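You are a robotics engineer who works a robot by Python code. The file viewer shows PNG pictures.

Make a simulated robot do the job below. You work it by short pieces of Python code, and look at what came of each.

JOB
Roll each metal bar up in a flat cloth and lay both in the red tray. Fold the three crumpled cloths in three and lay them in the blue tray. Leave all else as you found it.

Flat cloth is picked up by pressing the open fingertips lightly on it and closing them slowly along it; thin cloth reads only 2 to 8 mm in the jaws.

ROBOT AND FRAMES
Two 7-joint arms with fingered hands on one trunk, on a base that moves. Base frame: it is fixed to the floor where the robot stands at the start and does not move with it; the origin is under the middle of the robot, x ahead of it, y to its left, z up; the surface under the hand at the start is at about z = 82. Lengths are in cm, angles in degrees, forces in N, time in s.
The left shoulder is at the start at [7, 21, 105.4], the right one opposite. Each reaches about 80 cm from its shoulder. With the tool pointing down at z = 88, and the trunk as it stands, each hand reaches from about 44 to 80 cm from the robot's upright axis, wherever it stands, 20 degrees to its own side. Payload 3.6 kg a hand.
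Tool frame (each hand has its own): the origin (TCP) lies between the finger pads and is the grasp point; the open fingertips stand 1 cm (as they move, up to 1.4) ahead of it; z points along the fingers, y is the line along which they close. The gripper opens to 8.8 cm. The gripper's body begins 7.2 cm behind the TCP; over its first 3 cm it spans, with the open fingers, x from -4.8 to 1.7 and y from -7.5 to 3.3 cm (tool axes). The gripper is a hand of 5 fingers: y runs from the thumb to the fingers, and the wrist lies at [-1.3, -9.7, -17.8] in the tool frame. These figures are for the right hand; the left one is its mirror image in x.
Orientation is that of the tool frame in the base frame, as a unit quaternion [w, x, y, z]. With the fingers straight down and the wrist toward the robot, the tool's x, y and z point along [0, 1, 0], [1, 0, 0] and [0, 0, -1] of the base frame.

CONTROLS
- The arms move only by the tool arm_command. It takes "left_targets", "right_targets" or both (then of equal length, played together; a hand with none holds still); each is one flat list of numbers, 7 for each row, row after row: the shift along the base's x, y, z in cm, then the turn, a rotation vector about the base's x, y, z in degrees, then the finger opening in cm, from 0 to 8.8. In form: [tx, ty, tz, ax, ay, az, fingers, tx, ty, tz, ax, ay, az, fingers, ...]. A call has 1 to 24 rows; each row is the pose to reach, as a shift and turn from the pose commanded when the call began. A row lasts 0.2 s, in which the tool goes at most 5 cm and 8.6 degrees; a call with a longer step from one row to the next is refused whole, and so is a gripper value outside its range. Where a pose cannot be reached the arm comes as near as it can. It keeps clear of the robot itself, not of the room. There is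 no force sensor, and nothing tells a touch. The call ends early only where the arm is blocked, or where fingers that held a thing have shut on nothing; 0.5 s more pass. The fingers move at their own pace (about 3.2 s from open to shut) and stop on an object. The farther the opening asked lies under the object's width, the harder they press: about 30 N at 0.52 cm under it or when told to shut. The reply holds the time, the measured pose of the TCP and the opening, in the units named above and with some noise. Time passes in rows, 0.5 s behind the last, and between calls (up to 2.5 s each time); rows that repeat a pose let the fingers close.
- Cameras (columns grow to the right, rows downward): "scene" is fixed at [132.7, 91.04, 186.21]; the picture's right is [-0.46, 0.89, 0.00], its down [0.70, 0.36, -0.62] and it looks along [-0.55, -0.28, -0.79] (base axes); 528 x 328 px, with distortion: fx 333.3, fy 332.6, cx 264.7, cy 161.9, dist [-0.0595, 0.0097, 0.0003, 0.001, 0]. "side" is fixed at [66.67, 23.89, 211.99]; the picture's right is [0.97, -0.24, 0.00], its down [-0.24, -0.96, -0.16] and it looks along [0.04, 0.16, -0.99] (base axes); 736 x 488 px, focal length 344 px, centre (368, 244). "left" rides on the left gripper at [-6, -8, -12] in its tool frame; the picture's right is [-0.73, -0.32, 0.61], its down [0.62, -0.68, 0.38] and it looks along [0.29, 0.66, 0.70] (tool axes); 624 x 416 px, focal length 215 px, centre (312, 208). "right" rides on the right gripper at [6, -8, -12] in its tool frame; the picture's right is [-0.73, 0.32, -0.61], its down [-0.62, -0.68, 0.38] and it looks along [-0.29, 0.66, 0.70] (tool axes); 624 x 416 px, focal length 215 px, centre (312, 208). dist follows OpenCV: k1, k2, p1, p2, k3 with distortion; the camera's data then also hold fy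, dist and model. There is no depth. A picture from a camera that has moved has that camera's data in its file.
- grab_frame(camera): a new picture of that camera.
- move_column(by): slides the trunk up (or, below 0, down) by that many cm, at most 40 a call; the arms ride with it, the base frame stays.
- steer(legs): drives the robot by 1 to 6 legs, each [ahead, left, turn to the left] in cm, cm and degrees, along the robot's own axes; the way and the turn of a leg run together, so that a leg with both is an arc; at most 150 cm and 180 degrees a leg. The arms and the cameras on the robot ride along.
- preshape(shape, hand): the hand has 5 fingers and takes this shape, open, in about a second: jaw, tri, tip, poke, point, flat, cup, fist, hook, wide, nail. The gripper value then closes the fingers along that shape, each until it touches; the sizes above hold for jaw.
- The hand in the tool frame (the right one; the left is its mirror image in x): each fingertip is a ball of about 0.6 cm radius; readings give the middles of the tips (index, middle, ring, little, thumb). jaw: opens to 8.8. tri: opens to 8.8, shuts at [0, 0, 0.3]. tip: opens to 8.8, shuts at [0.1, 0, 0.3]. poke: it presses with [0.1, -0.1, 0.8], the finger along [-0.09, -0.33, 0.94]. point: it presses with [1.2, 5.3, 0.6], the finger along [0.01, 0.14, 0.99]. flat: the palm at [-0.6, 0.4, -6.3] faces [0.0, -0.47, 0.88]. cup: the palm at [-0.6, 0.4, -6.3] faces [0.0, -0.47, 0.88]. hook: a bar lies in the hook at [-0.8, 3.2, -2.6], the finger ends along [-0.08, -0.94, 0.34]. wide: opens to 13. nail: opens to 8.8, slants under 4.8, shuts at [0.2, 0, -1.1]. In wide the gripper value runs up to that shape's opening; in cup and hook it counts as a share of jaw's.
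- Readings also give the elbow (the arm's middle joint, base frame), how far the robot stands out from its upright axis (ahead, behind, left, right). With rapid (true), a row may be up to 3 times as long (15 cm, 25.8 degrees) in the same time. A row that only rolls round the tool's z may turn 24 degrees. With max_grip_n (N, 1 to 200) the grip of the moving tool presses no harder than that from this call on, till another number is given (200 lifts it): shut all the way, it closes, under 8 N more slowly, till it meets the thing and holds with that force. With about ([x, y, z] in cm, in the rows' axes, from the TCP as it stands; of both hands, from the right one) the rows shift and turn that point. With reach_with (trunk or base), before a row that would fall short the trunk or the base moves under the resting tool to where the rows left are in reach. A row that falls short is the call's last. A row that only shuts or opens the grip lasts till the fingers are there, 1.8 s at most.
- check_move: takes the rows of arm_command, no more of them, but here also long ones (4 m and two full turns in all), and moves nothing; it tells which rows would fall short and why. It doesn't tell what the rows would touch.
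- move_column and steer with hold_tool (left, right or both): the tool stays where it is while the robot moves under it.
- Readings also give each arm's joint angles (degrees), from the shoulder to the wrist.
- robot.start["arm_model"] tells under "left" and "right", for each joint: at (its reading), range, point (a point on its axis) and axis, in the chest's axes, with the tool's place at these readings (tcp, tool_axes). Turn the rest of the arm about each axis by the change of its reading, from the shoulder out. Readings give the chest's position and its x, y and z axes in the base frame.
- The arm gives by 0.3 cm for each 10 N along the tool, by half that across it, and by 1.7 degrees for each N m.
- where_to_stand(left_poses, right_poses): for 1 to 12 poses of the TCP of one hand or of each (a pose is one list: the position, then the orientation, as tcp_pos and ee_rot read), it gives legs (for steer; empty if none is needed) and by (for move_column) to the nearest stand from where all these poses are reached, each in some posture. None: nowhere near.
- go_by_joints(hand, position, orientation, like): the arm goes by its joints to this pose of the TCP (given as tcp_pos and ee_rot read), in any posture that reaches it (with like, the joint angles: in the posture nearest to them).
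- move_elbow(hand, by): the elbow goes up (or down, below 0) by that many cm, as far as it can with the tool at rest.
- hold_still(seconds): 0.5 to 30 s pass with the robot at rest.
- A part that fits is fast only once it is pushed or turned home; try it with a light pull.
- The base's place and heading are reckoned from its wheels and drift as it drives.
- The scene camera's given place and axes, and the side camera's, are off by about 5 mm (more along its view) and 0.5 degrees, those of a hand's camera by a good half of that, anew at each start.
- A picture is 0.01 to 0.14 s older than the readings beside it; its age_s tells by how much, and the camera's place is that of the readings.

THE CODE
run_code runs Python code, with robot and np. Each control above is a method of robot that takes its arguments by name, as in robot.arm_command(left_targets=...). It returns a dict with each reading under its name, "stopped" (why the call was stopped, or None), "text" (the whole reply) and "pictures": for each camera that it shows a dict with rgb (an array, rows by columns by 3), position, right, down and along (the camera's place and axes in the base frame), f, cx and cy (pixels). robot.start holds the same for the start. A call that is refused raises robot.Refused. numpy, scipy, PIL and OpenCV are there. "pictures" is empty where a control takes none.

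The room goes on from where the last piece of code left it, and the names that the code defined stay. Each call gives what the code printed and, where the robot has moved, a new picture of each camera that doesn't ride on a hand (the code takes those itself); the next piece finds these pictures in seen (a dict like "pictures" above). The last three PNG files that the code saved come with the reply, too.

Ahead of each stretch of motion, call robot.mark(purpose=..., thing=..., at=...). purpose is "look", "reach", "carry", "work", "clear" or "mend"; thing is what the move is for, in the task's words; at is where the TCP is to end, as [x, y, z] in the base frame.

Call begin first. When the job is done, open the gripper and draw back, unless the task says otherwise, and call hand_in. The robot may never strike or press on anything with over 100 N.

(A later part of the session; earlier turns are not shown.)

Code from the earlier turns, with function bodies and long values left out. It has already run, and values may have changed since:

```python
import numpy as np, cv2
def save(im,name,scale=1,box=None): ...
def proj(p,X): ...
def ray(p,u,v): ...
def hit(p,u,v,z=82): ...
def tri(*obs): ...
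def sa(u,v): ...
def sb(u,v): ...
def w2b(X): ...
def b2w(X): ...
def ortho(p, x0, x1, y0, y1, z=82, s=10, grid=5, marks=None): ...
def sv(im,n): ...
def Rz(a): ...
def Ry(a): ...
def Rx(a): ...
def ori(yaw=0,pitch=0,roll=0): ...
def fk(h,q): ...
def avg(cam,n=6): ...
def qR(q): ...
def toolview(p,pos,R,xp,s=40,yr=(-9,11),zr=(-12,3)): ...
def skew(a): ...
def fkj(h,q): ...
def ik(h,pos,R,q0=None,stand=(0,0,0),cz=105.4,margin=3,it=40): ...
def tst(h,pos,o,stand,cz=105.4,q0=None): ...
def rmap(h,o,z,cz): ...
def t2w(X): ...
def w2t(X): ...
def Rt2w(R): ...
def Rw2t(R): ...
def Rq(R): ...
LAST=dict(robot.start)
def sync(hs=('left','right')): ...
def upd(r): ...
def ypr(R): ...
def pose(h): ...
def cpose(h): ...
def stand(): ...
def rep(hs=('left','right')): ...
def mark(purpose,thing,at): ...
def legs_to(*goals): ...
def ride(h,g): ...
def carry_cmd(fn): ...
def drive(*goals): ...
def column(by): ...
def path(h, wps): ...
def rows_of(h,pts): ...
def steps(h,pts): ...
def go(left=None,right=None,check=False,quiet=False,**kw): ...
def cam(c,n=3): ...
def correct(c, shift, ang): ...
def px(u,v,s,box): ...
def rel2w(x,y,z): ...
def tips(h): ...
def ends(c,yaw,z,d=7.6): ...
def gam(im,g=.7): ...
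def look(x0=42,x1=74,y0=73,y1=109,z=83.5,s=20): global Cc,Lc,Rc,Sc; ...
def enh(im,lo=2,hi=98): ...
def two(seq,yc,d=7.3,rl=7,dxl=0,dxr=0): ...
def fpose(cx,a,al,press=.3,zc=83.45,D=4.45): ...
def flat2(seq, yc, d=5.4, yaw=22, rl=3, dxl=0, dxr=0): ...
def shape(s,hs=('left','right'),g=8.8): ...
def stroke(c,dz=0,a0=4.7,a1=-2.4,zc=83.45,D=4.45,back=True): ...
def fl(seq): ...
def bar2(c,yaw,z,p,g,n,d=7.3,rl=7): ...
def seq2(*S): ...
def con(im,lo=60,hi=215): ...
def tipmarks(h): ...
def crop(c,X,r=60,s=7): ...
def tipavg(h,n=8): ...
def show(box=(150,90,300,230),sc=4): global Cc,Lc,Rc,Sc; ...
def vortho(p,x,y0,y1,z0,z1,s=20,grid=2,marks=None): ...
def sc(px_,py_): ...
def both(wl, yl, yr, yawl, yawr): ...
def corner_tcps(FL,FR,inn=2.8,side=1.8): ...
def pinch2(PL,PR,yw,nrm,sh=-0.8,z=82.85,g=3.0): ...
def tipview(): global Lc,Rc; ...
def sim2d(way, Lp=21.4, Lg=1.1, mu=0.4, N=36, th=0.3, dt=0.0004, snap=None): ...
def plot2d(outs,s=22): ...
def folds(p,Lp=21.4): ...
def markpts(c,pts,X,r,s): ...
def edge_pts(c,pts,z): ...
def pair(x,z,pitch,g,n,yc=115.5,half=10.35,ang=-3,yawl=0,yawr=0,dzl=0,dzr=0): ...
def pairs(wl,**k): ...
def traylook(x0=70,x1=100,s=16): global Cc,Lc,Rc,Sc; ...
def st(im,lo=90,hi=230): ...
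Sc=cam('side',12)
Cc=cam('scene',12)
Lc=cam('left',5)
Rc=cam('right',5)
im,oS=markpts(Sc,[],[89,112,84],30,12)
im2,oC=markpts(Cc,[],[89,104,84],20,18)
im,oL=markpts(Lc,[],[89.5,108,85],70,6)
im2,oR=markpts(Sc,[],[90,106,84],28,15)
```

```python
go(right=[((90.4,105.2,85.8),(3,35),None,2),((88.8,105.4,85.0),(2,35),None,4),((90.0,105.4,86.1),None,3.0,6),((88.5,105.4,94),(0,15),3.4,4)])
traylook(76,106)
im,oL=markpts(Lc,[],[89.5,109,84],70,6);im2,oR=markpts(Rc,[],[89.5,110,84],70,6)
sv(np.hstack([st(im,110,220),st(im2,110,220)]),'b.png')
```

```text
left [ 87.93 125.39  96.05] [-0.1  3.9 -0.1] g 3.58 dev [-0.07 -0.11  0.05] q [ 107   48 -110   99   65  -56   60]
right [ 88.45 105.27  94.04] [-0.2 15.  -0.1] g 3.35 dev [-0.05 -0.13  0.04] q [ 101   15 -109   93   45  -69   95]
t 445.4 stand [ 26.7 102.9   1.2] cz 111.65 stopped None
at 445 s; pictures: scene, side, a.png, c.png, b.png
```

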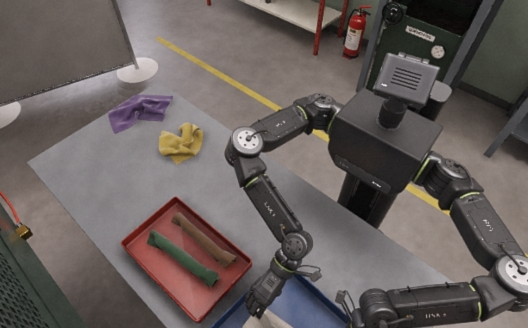

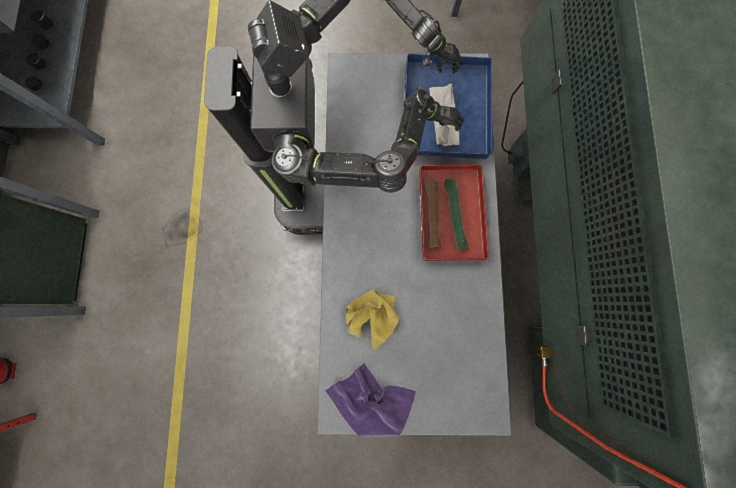

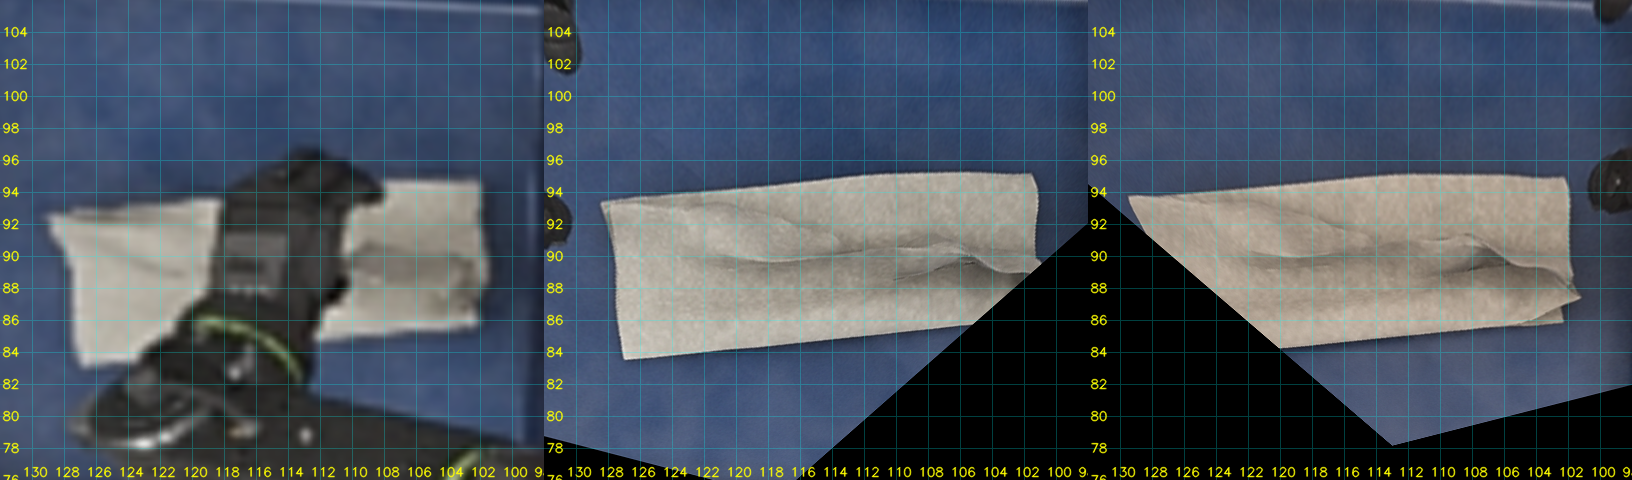

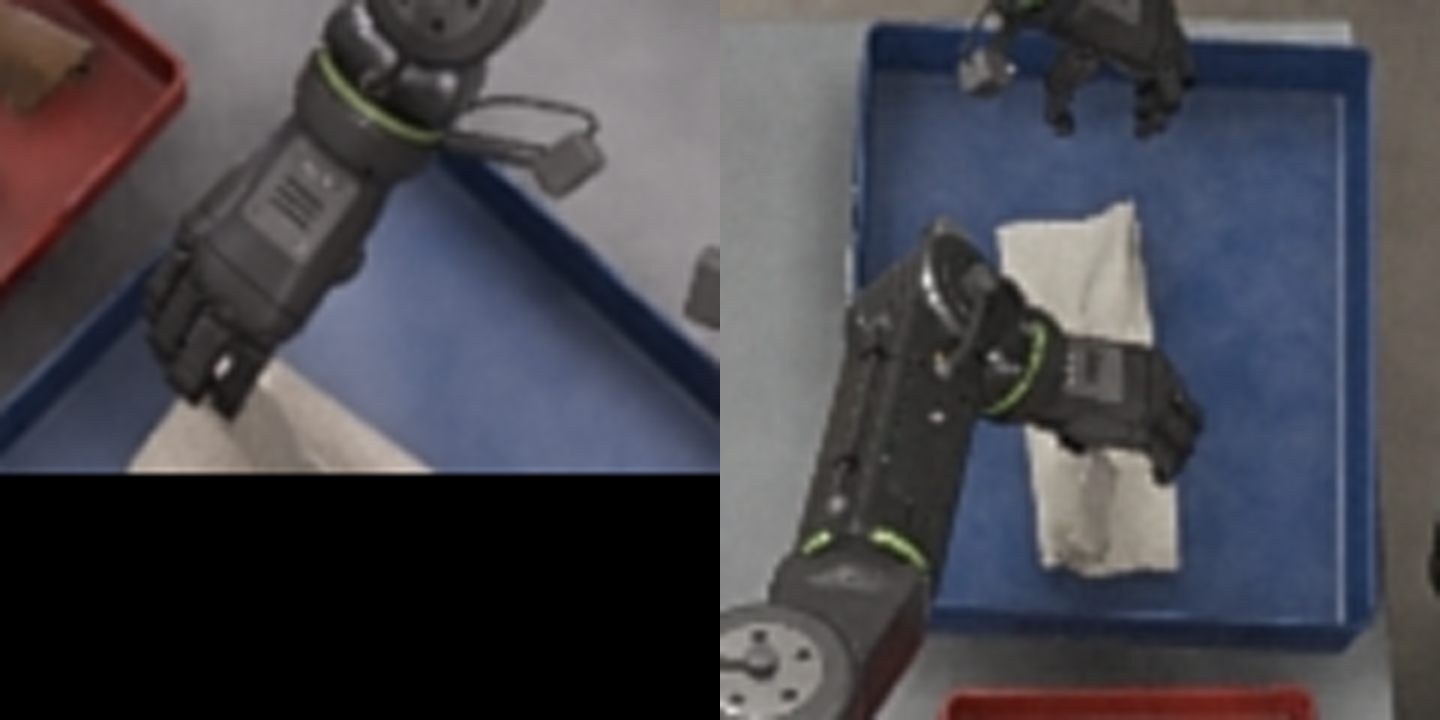

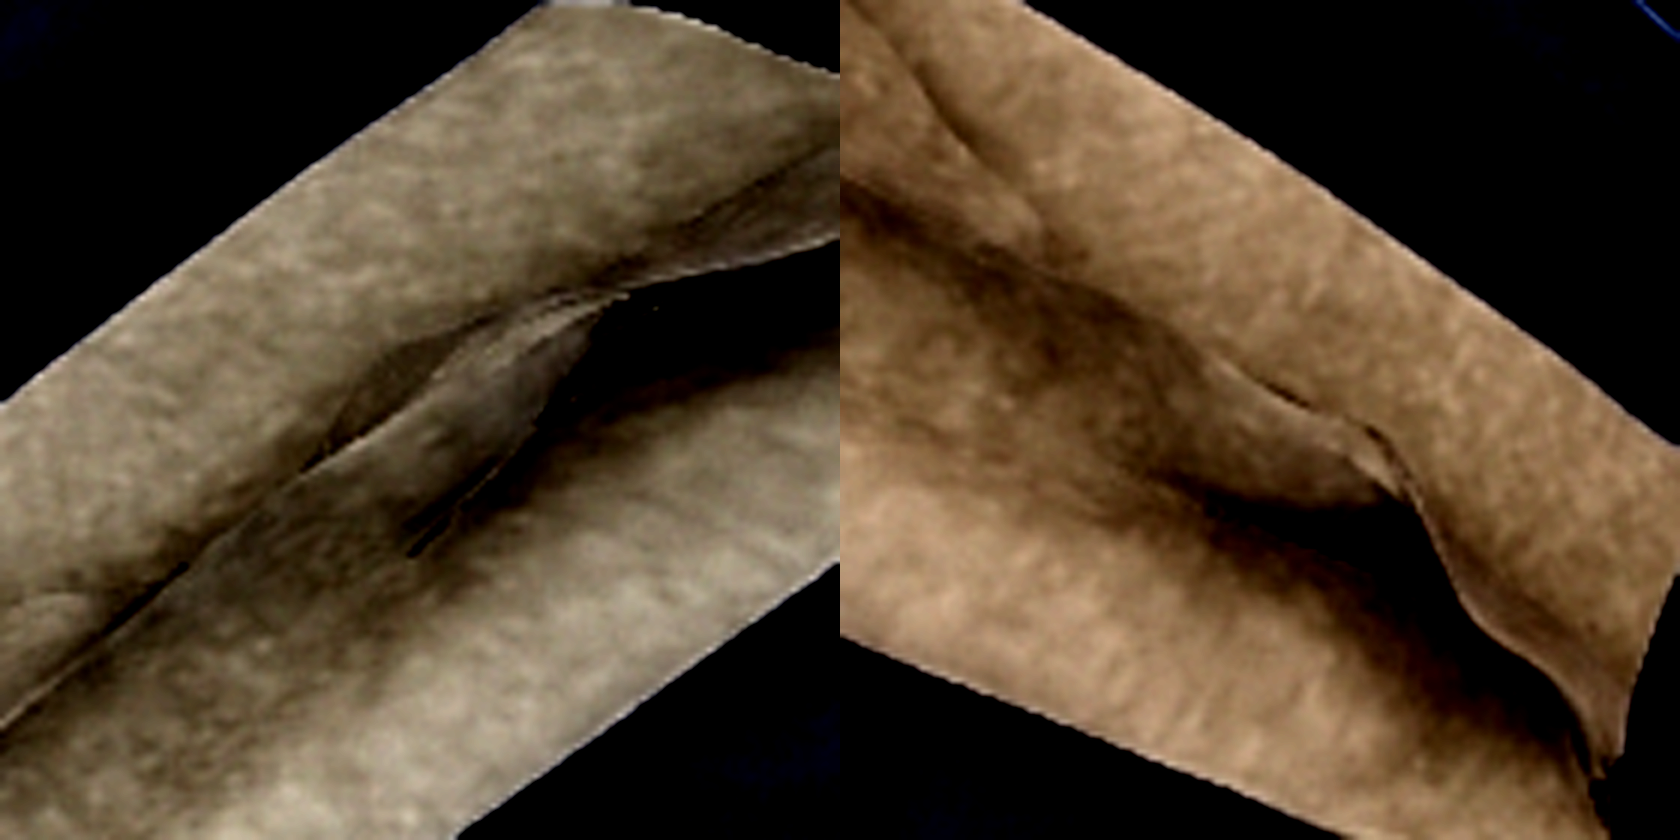

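```python
import matplotlib
matplotlib.use('Agg')
import matplotlib.pyplot as plt
```

```text
Traceback (most recent call last):
  File "code127", line 1, in <module>
    import matplotlib
ModuleNotFoundError: No module named 'matplotlib'
at 445 s; pictures: none, as the robot has not moved
```

```python
def sweep(A,B,x0,x1,y0,y1,zs,s=12,w=9):
    G=lambda c,z: cv2.cvtColor(ortho(c,x0,x1,y0,y1,z=z,s=s,grid=0),cv2.COLOR_RGB2GRAY).astype(np.float32)
    bl=lambda a,sg: cv2.GaussianBlur(a,(0,0),sg)
    C=[]
    for z in zs:
        a,b=G(A,z),G(B,z);ok=(a>0)&(b>0);a=bl(a,.8)-bl(a,4);b=bl(b,.8)-bl(b,4)
        a=np.tanh(a/3);b=np.tanh(b/3)
        C.append(np.where(ok,bl(a*b,w/2)/np.sqrt(bl(a*a,w/2)*bl(b*b,w/2)+1e-4),0))
    return np.array(C)
Lc=cam('left',8);Rc=cam('right',8)
zs=np.arange(82,88.5,.1)
C=sweep(Lc,Rc,82,98,99,131,zs)
def sect(C,ys,x0=82,x1=98,y1=131,s=12,k=3):
    ims=[]
    for y in ys:
        j=int((y1-y)*s);m=C[:,::-1,j-2:j+3].mean(2)[::-1]
        im=cv2.resize(np.clip(m*300,0,255).astype(np.uint8),(int((x1-x0)*s*k),int(len(zs)*.1*s*k)));im=cv2.applyColorMap(im,cv2.COLORMAP_INFERNO)[...,::-1].copy()
        for x in range(x0,x1,2): cv2.putText(im,str(x),((x-x0)*s*k,im.shape[0]-3),0,.4,(0,255,255),1);cv2.line(im,((x-x0)*s*k,0),((x-x0)*s*k,8),(0,255,255),1)
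        for z in range(83,89): cv2.putText(im,str(z),(0,int((zs[-1]+.05-z)*s*k)+4),0,.4,(0,255,255),1)
        cv2.putText(im,'y=%g'%y,(400,20),0,.6,(255,255,255),1);ims.append(im)
    return np.vstack([np.hstack(ims[i:i+3]) for i in range(0,len(ims),3)])
sv(sect(C,[103.5,105,106.5,108,110,112,115,119,124]),'a.png')
sv(np.vstack([st(ortho(c,82,97,99,131,z=84,s=36,grid=2),100,225) for c in(Lc,Rc)]),'b.png')
```

```text
at 445 s; pictures: a.png, b.png
```

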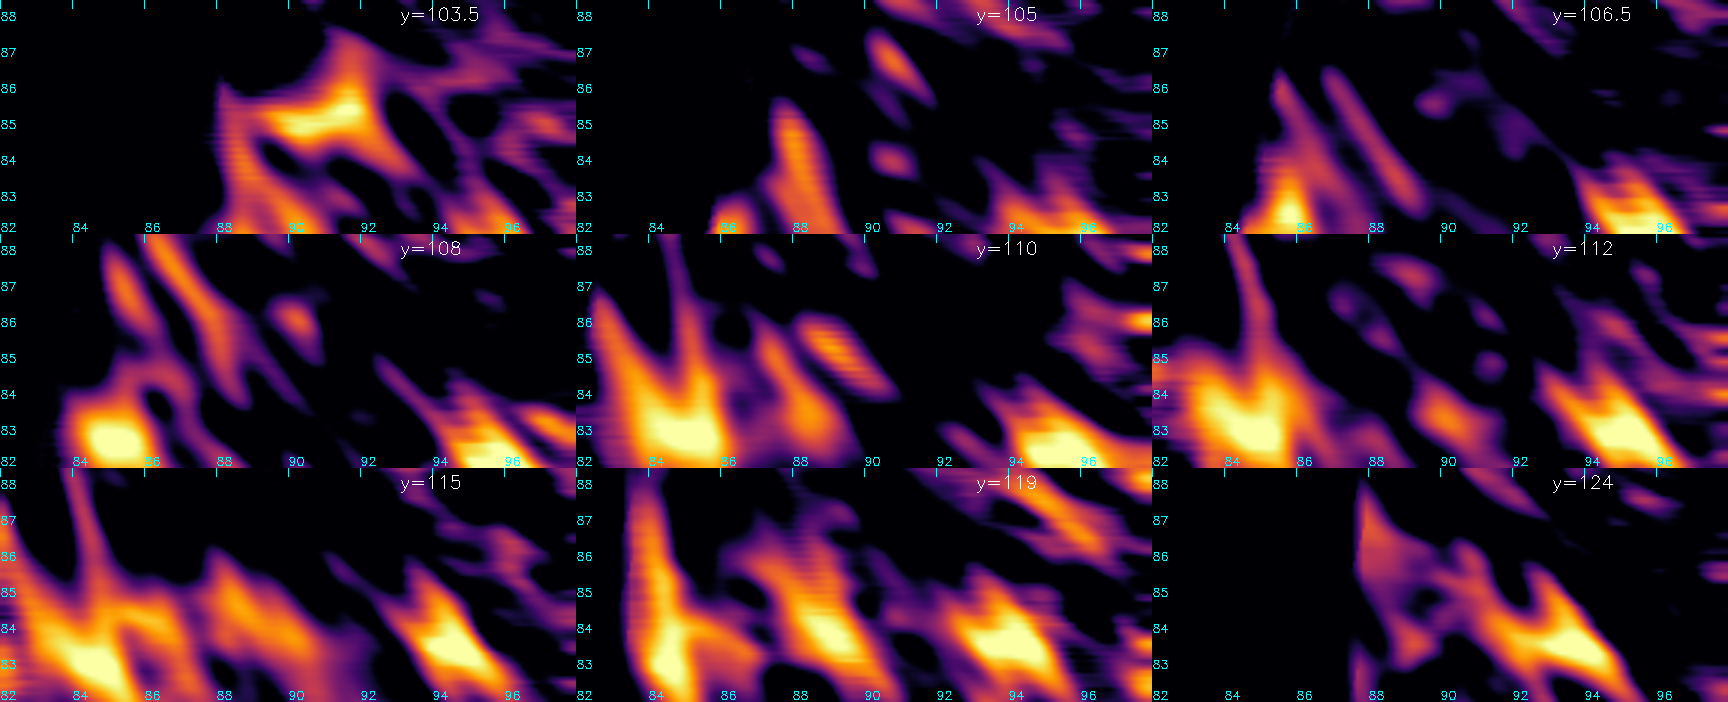

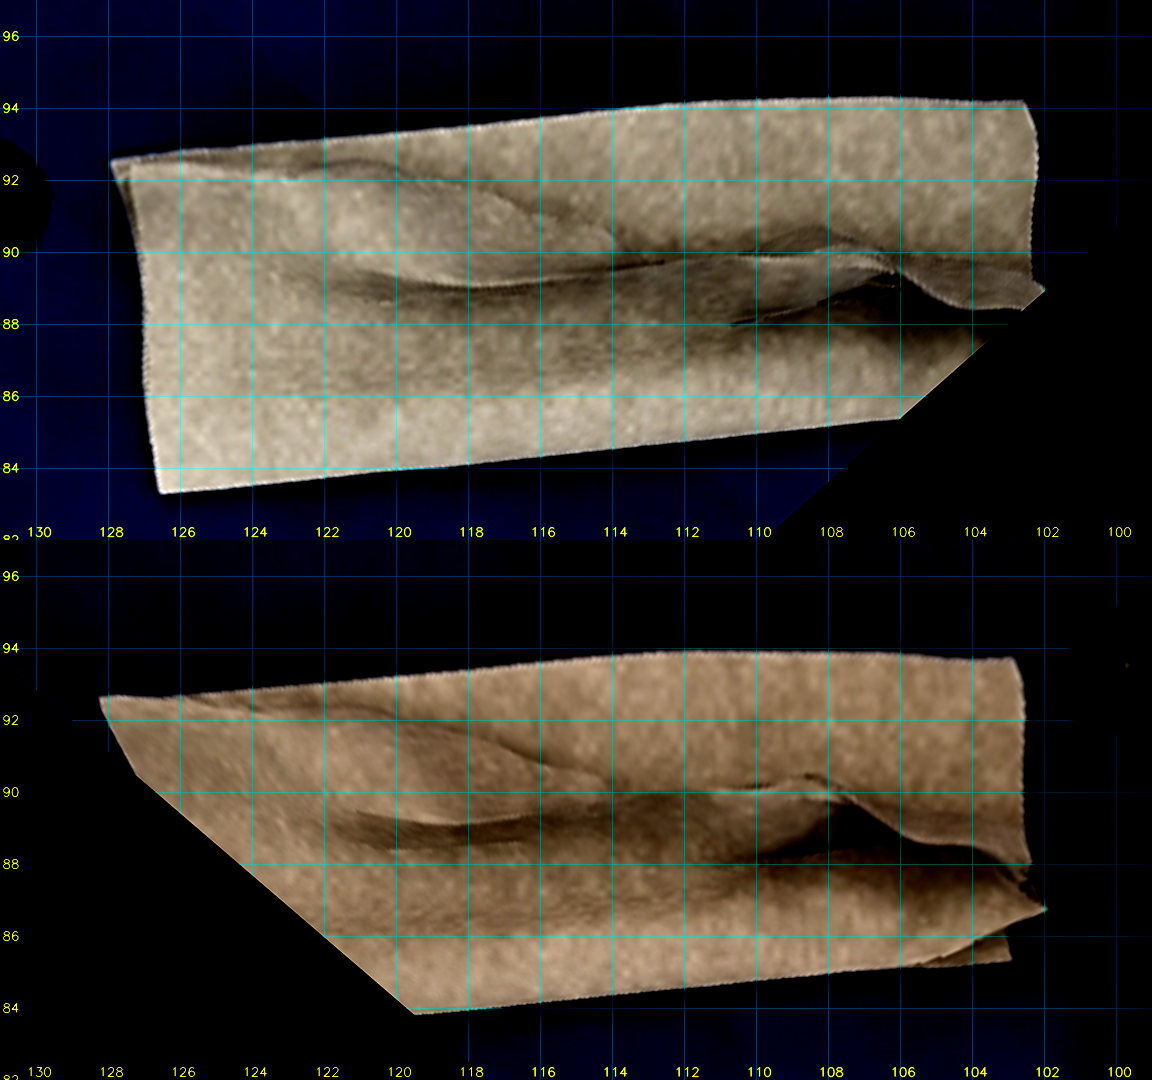

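```python
def tri_o(A,pa,B,pb,z):
    ua=proj(A,w2b(np.array([*pa,z])));ub=proj(B,w2b(np.array([*pb,z])));X,e=tri((A,*ua),(B,*ub));return b2w(X).round(1),e
print('corner',tri_o(Lc,(89.5,102.4),Rc,(89.3,102.55),84))
print('notch',tri_o(Lc,(89.5,106.2),Rc,(89.6,107.2),84))
print('crest',tri_o(Lc,(88.4,104.3),Rc,(88.6,105.5),84))
print('fold1 R',tri_o(Lc,(94.2,102.55),Rc,(93.7,102.85),84))
print('bulge',tri_o(Lc,(90.6,108.1),Rc,(90.45,108.5),84))
print('left top',tri_o(Lc,(92.5,127.9),Rc,(92.65,128.25),84))
print(b2w(Lc['position']),b2w(Rc['position']))
Sc=cam('side',12);sv(st(ortho(Sc,82,97,99,131,z=84,s=36,grid=2),80,215),'a.png')
```

```text
corner (array([ 89.4, 102.5,  84. ]), [0.1, 0.1])
notch (array([ 88.3, 107.6,  86.3]), [0.14, 0.14])
crest (array([ 87.1, 106.3,  86.9]), [0.14, 0.14])
fold1 R (array([ 94. , 102.7,  83.9]), [0.21, 0.21])
bulge (array([ 90.1, 108.6,  84.8]), [0.13, 0.13])
left top (array([ 92.1, 127.7,  84.7]), [0.01, 0.01])
[ 79.15760181 119.48391561 107.49      ] [ 77.58671357 111.30521093 103.61      ]
at 445 s; pictures: a.png
```

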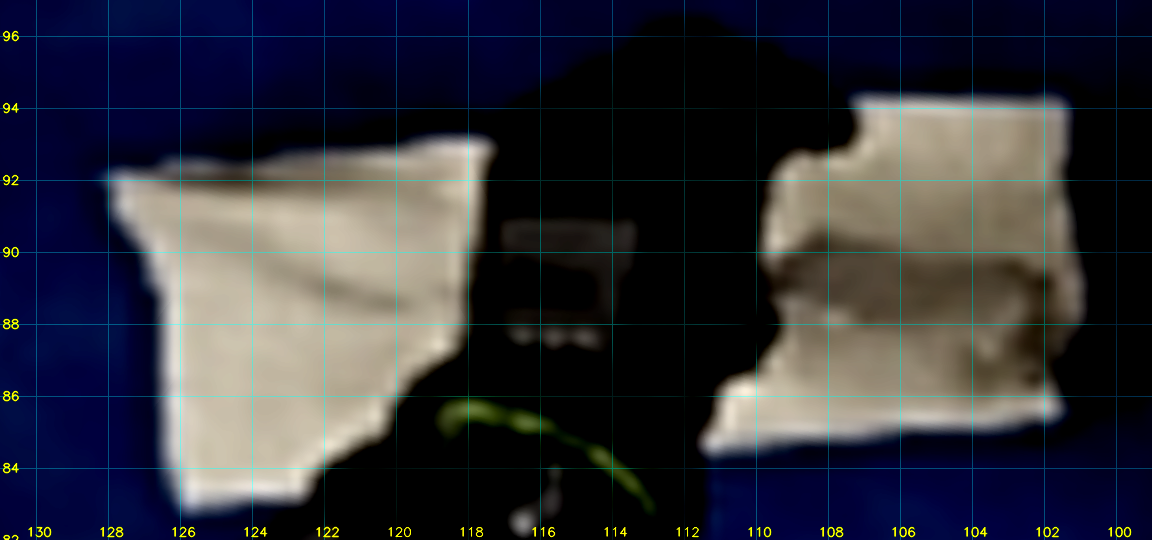

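```python
def spread_pose(T,F,dz):
    # thumb-tip centre T (3d), finger-row centre F (xy), fingers dz higher
    T=np.array(T,float);Fp=np.array([F[0],F[1],T[2]+dz]);d=Fp-T;span=np.linalg.norm(d)
    yaw=np.degrees(np.arctan2(d[1],d[0]));pit=np.degrees(np.arcsin((dz+0.08)/span))
    R=ori(yaw,pit);p=(T+Fp)/2-0.3*R[:,2];return p,(yaw,pit),span-1.2
p,o,g=spread_pose((85.9,108.4,83.35),(87.9,106.2),0.45);print(p,o,g)
mark('mend','white cloth, smooth the top layer',list(p))
go(right=[(p+[0,0,5.5],o,g,7),(p+[0,0,1.5],None,None,3),(p,None,None,3)])
print(tips('right').round(2))
Lc=cam('left',4);Rc=cam('right',4);Sc=cam('side',8)
im,oL=markpts(Lc,[],[89,108,84],70,6);im2,oR=markpts(Rc,[],[89,106,84],70,6)
sv(np.hstack([st(im,30,220),st(im2,30,220)]),'b.png')
sv(np.vstack([st(ortho(c,82,97,99,131,z=83.5,s=30,grid=2),60,225) for c in(Lc,Rc)]),'a.png')
```

```text
[ 86.86443222 107.33912456  83.87030358] (np.float64(-47.72631099390631), np.float64(10.151467294511985)) 1.8070749907509815
!! time_s: 447.3
left_tcp_pos: [116.17, 102.29, 96.05]
left_ee_rot: [0.027, 0.786, 0.617, 0.02]
left_grip_width: 3.58
left_shape: jaw
left_fingertips: [[-0.47, 2.26, 0.28], [0.95, 2.37, 0.3], [2.28, 2.39, -0.01], [3.51, 2.56, -0.98], [0.03, -2.37, 0.24]]
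left_joint angles: [106.9, 48.1, -110.2, 99.0, 64.7, -55.6, 60.3]
left_elbow: [88.7, 129.7, 117.4]
right_tcp_pos: [110.88, 84.91, 89.83]
right_ee_rot: [0.088, 0.957, 0.274, 0.026]
right_grip_width: 2.21
right_shape: jaw
right_fingertips: [[0.47, 1.6, 0.33], [-0.91, 1.77, 0.23], [-2.35, 1.46, -0.02], [-3.64, 1.8, -0.96], [0.11, -1.4, 0.2]]
right_joint angles: [107.8, -15.7, -132.7, 63.9, 86.0, -80.7, 123.4]
right_elbow: [83.8, 76.8, 118.8]
right hand out of reach, approached as far as the arm can: row 7 (row 7: the arm would meet the other arm; short by 0.5 cm and 3.0 degrees)
right joints allow a turn about the tool's z of: [0.0, -90.0]
trunk travel left (down, up): [-65.3, 28.7]
robot x, y, heading: [51.38, 94.83, -12.4]
stands out: [67.0, 27.0, 50.0, 28.0]
chest position: [52.05, 94.73, 111.81]
chest axes: [[0.9774, -0.2112, -0.0034], [0.2112, 0.9774, -0.0013], [0.0036, 0.0006, 1.0]]
left [ 87.93 125.37  96.05] [-0.1  3.9 -0.1] g 3.58 dev [-0.07 -0.13  0.05] q [ 107   48 -110   99   65  -56   60]
right [ 86.87 107.23  89.83] [-44.4  10.5   0.1] g 2.21 dev [ 0.01 -0.1   5.96] q [ 108  -16 -133   64   86  -81  123]
t 447.3 stand [ 26.7 102.9   1.2] cz 111.81 stopped None
Traceback (most recent call last):
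  File "code130", line 8, in <module>
    go(right=[(p+[0,0,5.5],o,g,7),(p+[0,0,1.5],None,None,3),(p,None,None,3)])
    ~~^^^^^^^^^^^^^^^^^^^^^^^^^^^^^^^^^^^^^^^^^^^^^^^^^^^^^^^^^^^^^^^^^^^^^^^
  File "code9", line 82, in go
    print('!!',r['text']);rep();sync(list(PT));raise RuntimeError('stopped')
                                               ^^^^^^^^^^^^^^^^^^^^^^^^^^^^^
RuntimeError: stopped
at 447 s; pictures: scene, side
```

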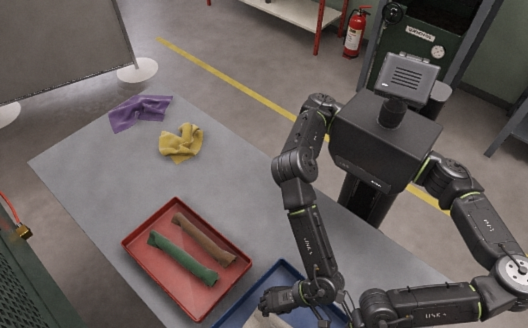

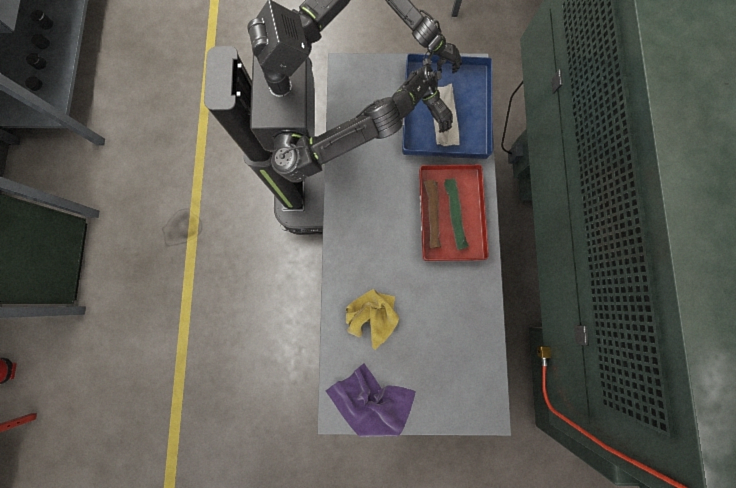

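```python
p,o,g=spread_pose((85.85,108.2,83.35),(87.95,106.2),0.45);print(p,o,g)
Lw=[((87,133,98),(-8,4),None,4)]
Rw=[(p+[0,0,4.5],o,g,3),(p+[0,0,1.5],None,None,2),(p,None,None,3)]
r=go(left=Lw,right=Rw,check=True)
if 'every row is in reach' in r['text']:
    go(left=Lw,right=Rw);print(tips('right').round(2))
    Lc=cam('left',4);Rc=cam('right',4);Sc=cam('side',8)
    im,oL=markpts(Sc,[],[89,108,84],28,15);im2,oR=markpts(Rc,[],[89,106,84],70,6)
    sv(np.hstack([st(im,30,220),st(im2,30,220)]),'b.png')
    sv(np.vstack([st(ortho(c,82,97,99,131,z=83.5,s=30,grid=2),60,225) for c in(Lc,Rc)]),'a.png')
```

```text
[ 86.86076679 107.23736496  83.87006714] (np.float64(-43.6028189727035), np.float64(10.40455274068571)) 1.734706118165844
left rows 8 max step 2.0 cm 2.0 deg
right rows 8 max step 1.5 cm 0.3 deg
every row is in reach
left fingertips at the last pose, as now bent (base frame): [[119.0, 108.5, 97.9], [119.6, 109.8, 97.9], [120.1, 111.1, 98.2], [120.6, 112.2, 99.2], [114.8, 110.7, 97.7]]
right fingertips at the last pose, as now bent (base frame): [[112.1, 83.8, 83.9], [111.1, 82.9, 83.9], [109.7, 82.4, 84.2], [108.6, 81.7, 85.2], [110.2, 86.1, 83.4]]
left [ 86.87 132.93  98.12] [-7.9  4.1 -0.1] g 3.58 dev [-0.13 -0.07  0.12] q [ 111   59 -111   97   78  -50   35]
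right [ 86.83 107.25  83.88] [-43.5  10.5  -0.1] g 1.56 dev [-0.03  0.02  0.01] q [  98  -16 -132   60   77  -80  125]
t 449.5 stand [ 26.7 102.9   1.2] cz 111.7 stopped None
[[ 88.25 106.57  83.72]
 [ 87.26 105.52  83.79]
 [ 86.25 104.56  84.17]
 [ 85.48 103.52  85.16]
 [ 85.79 108.21  83.23]]
at 450 s; pictures: scene, side, b.png, a.png
```

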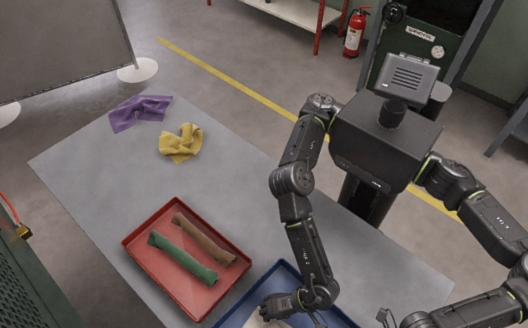

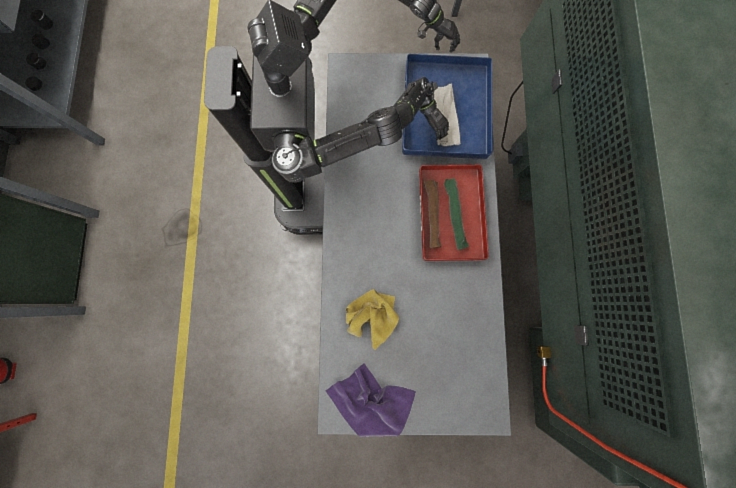

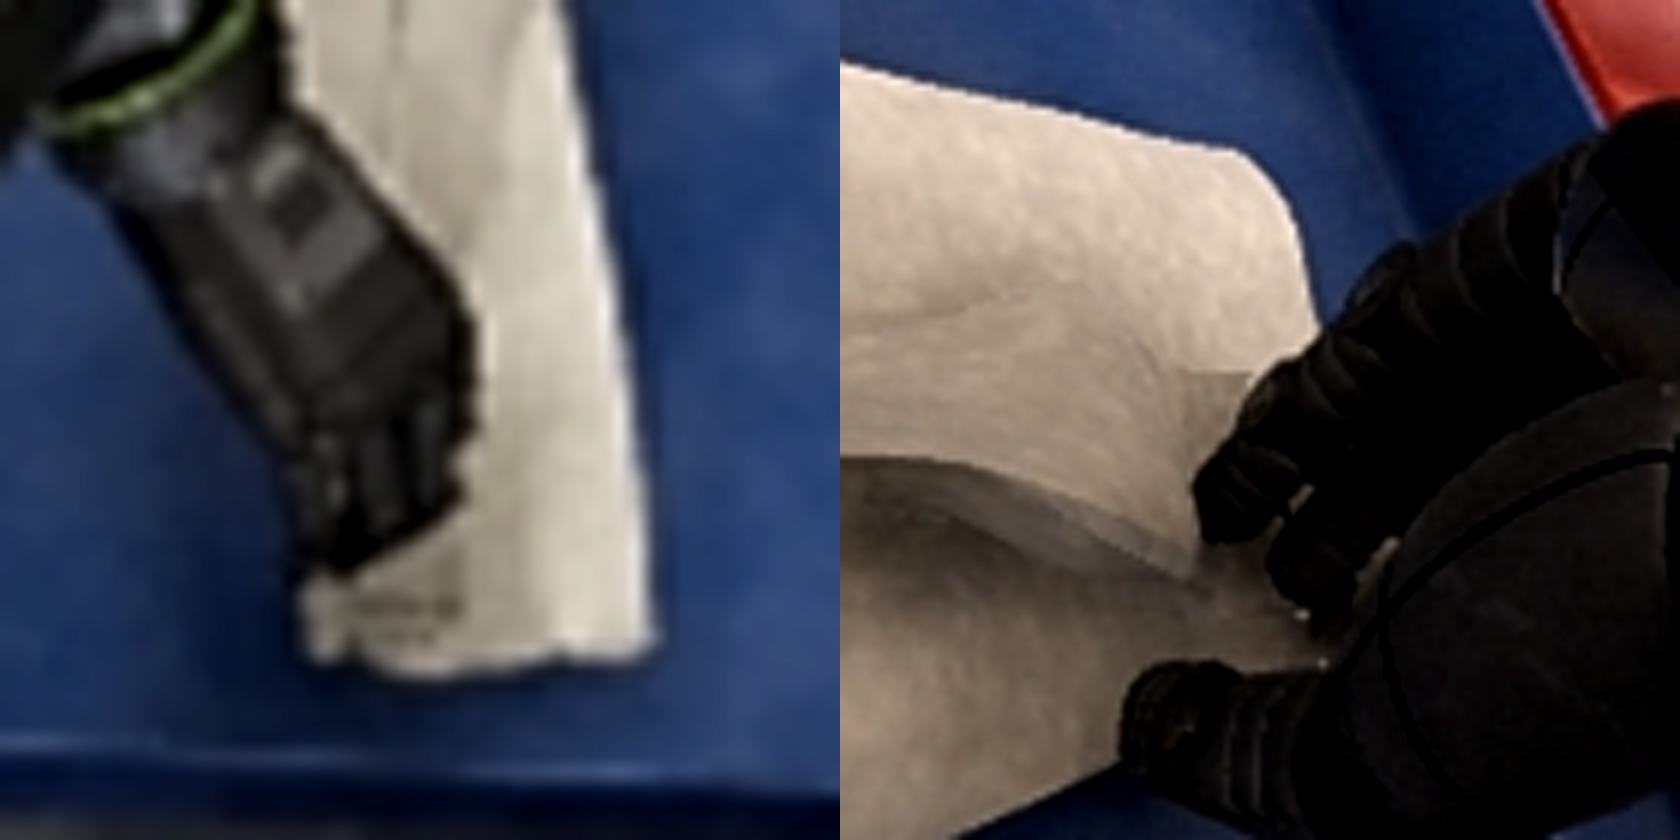

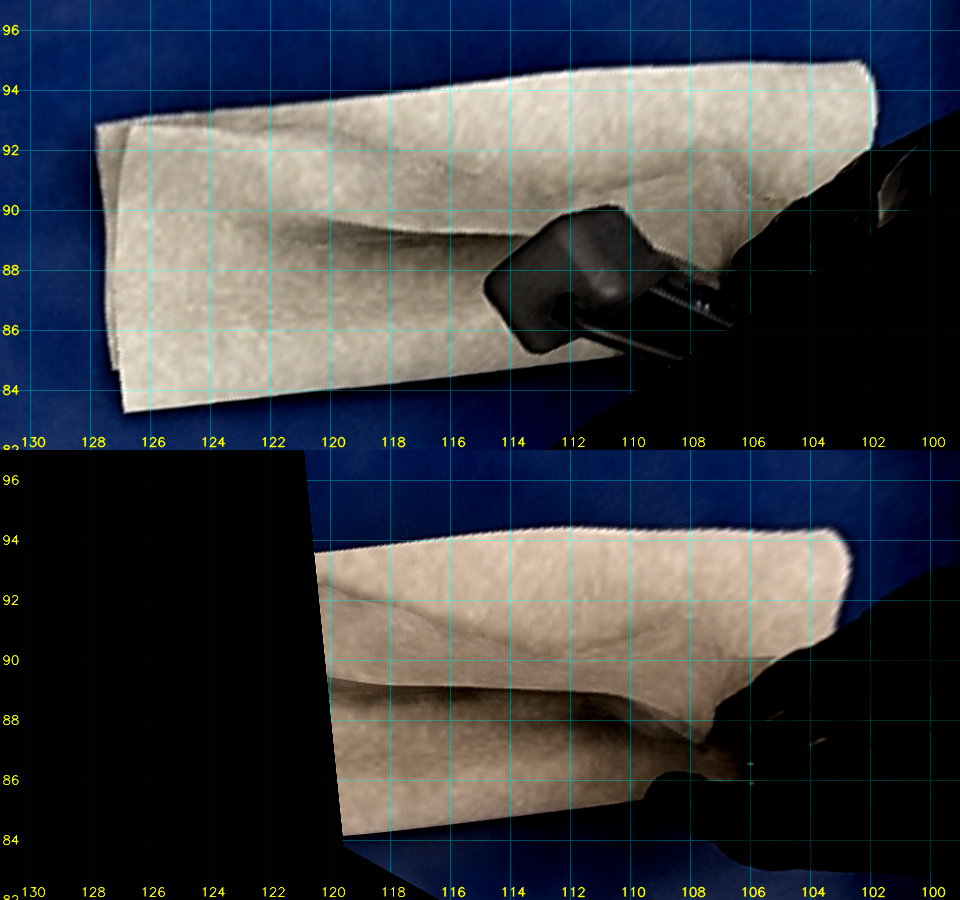

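```python
T=(85.85,108.2,83.0);Rw=[]
p,o,g=spread_pose(T,(87.95,106.2),0.45);Rw.append((p,o,g,2))
for i in range(1,13):
    f=i/12;p,o,g=spread_pose(T,(87.95+4.2*f,106.2-0.5*f),0.45-0.15*f);Rw.append((p,o,g,1))
Rw.append((p,o,g,1))
go(right=Rw);print(tips('right').round(2))
Lc=cam('left',4);Rc=cam('right',4);Sc=cam('side',8)
im,oL=markpts(Sc,[],[89,108,84],28,15);im2,oR=markpts(Rc,[],[89,106,84],70,6)
sv(np.hstack([st(im,30,220),st(im2,30,220)]),'b.png')
sv(np.vstack([st(ortho(c,82,97,99,131,z=83.5,s=30,grid=2),60,225) for c in(Lc,Rc)]),'a.png')
```

```text
left [ 86.87 132.93  98.07] [-7.9  4.1 -0.1] g 3.58 dev [-0.13 -0.07  0.07] q [ 110   59 -110   97   77  -50   35]
right [ 88.93 106.94  83.62] [-21.7   3.1  -0.2] g 4.1 dev [-0.05 -0.02  0.17] q [  92   -1 -115   68   59  -73  104]
t 453.1 stand [ 26.7 102.9   1.2] cz 111.81 stopped None
[[ 91.49 106.49  83.42]
 [ 91.3  105.03  83.49]
 [ 90.47 103.83  83.69]
 [ 90.16 102.67  84.77]
 [ 86.76 107.9   83.27]]
at 454 s; pictures: scene, side, b.png, a.png
```

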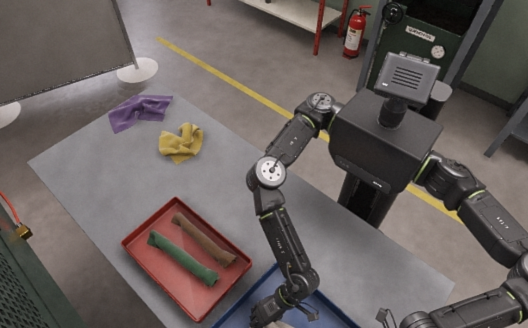

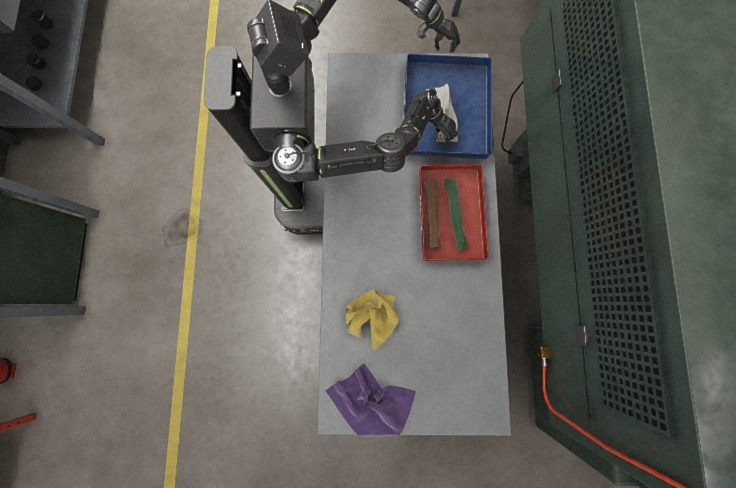

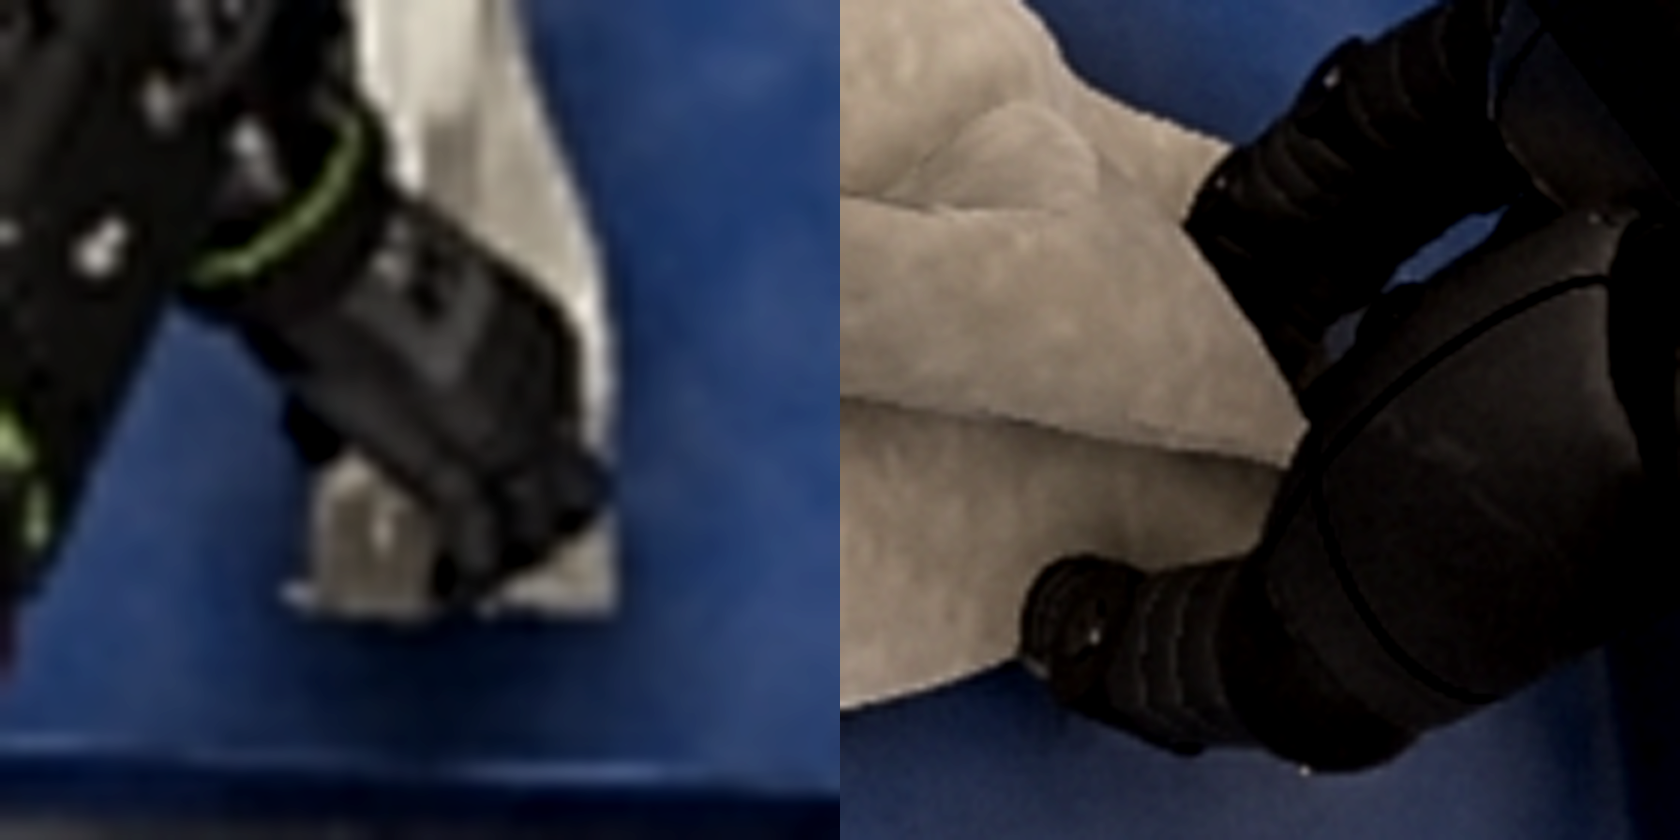

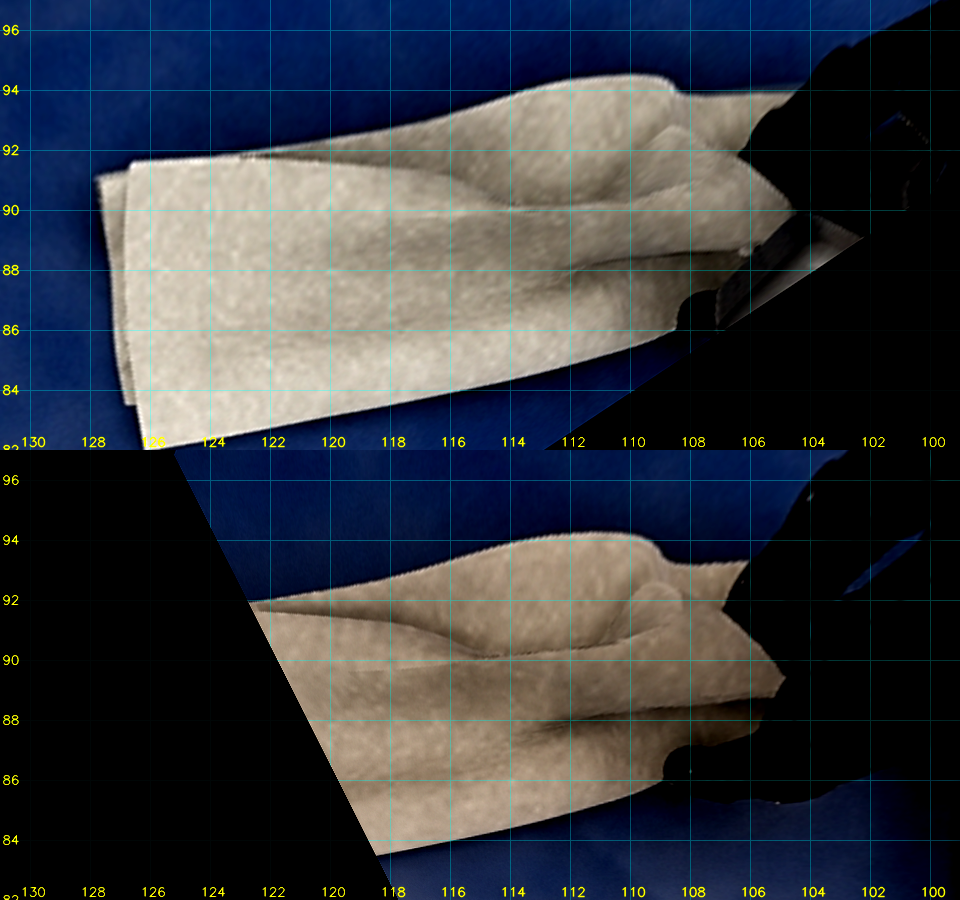

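```python
pp=cpose('right')[0]
go(right=[(pp+[0,0,2.0],None,4.2,2),((87.5,104.5,96),(0,4),4.2,5)],left=[(None,None,None,3),((87.5,126.5,96),(0,4),None,4)])
Lc=cam('left',5);Rc=cam('right',5);Sc=cam('side',10);Cc=cam('scene',8)
im,oL=markpts(Sc,[],[89,112,84],35,12);im2,oR=markpts(Cc,[],[89,104,84],28,15)
sv(np.hstack([st(im,30,220),st(im2,30,220)]),'c.png')
save(gam(np.hstack([Lc['rgb'],Rc['rgb']])),'b.png',1.3)
sv(np.vstack([st(ortho(c,80,97,99,131,z=83.5,s=30,grid=2),80,225) for c in(Lc,Rc)]),'a.png')
```

```text
left [ 87.44 126.41  96.07] [-0.1  4.   0.2] g 3.58 dev [-0.06 -0.09  0.07] q [ 108   50 -111  100   65  -55   60]
right [ 87.49 104.52  95.99] [0.  4.  0.1] g 4.09 dev [-0.01  0.02 -0.01] q [ 106   15 -109   89   64  -67   84]
t 455.6 stand [ 26.7 102.9   1.2] cz 111.73 stopped None
at 456 s; pictures: scene, side, c.png, b.png, a.png
```

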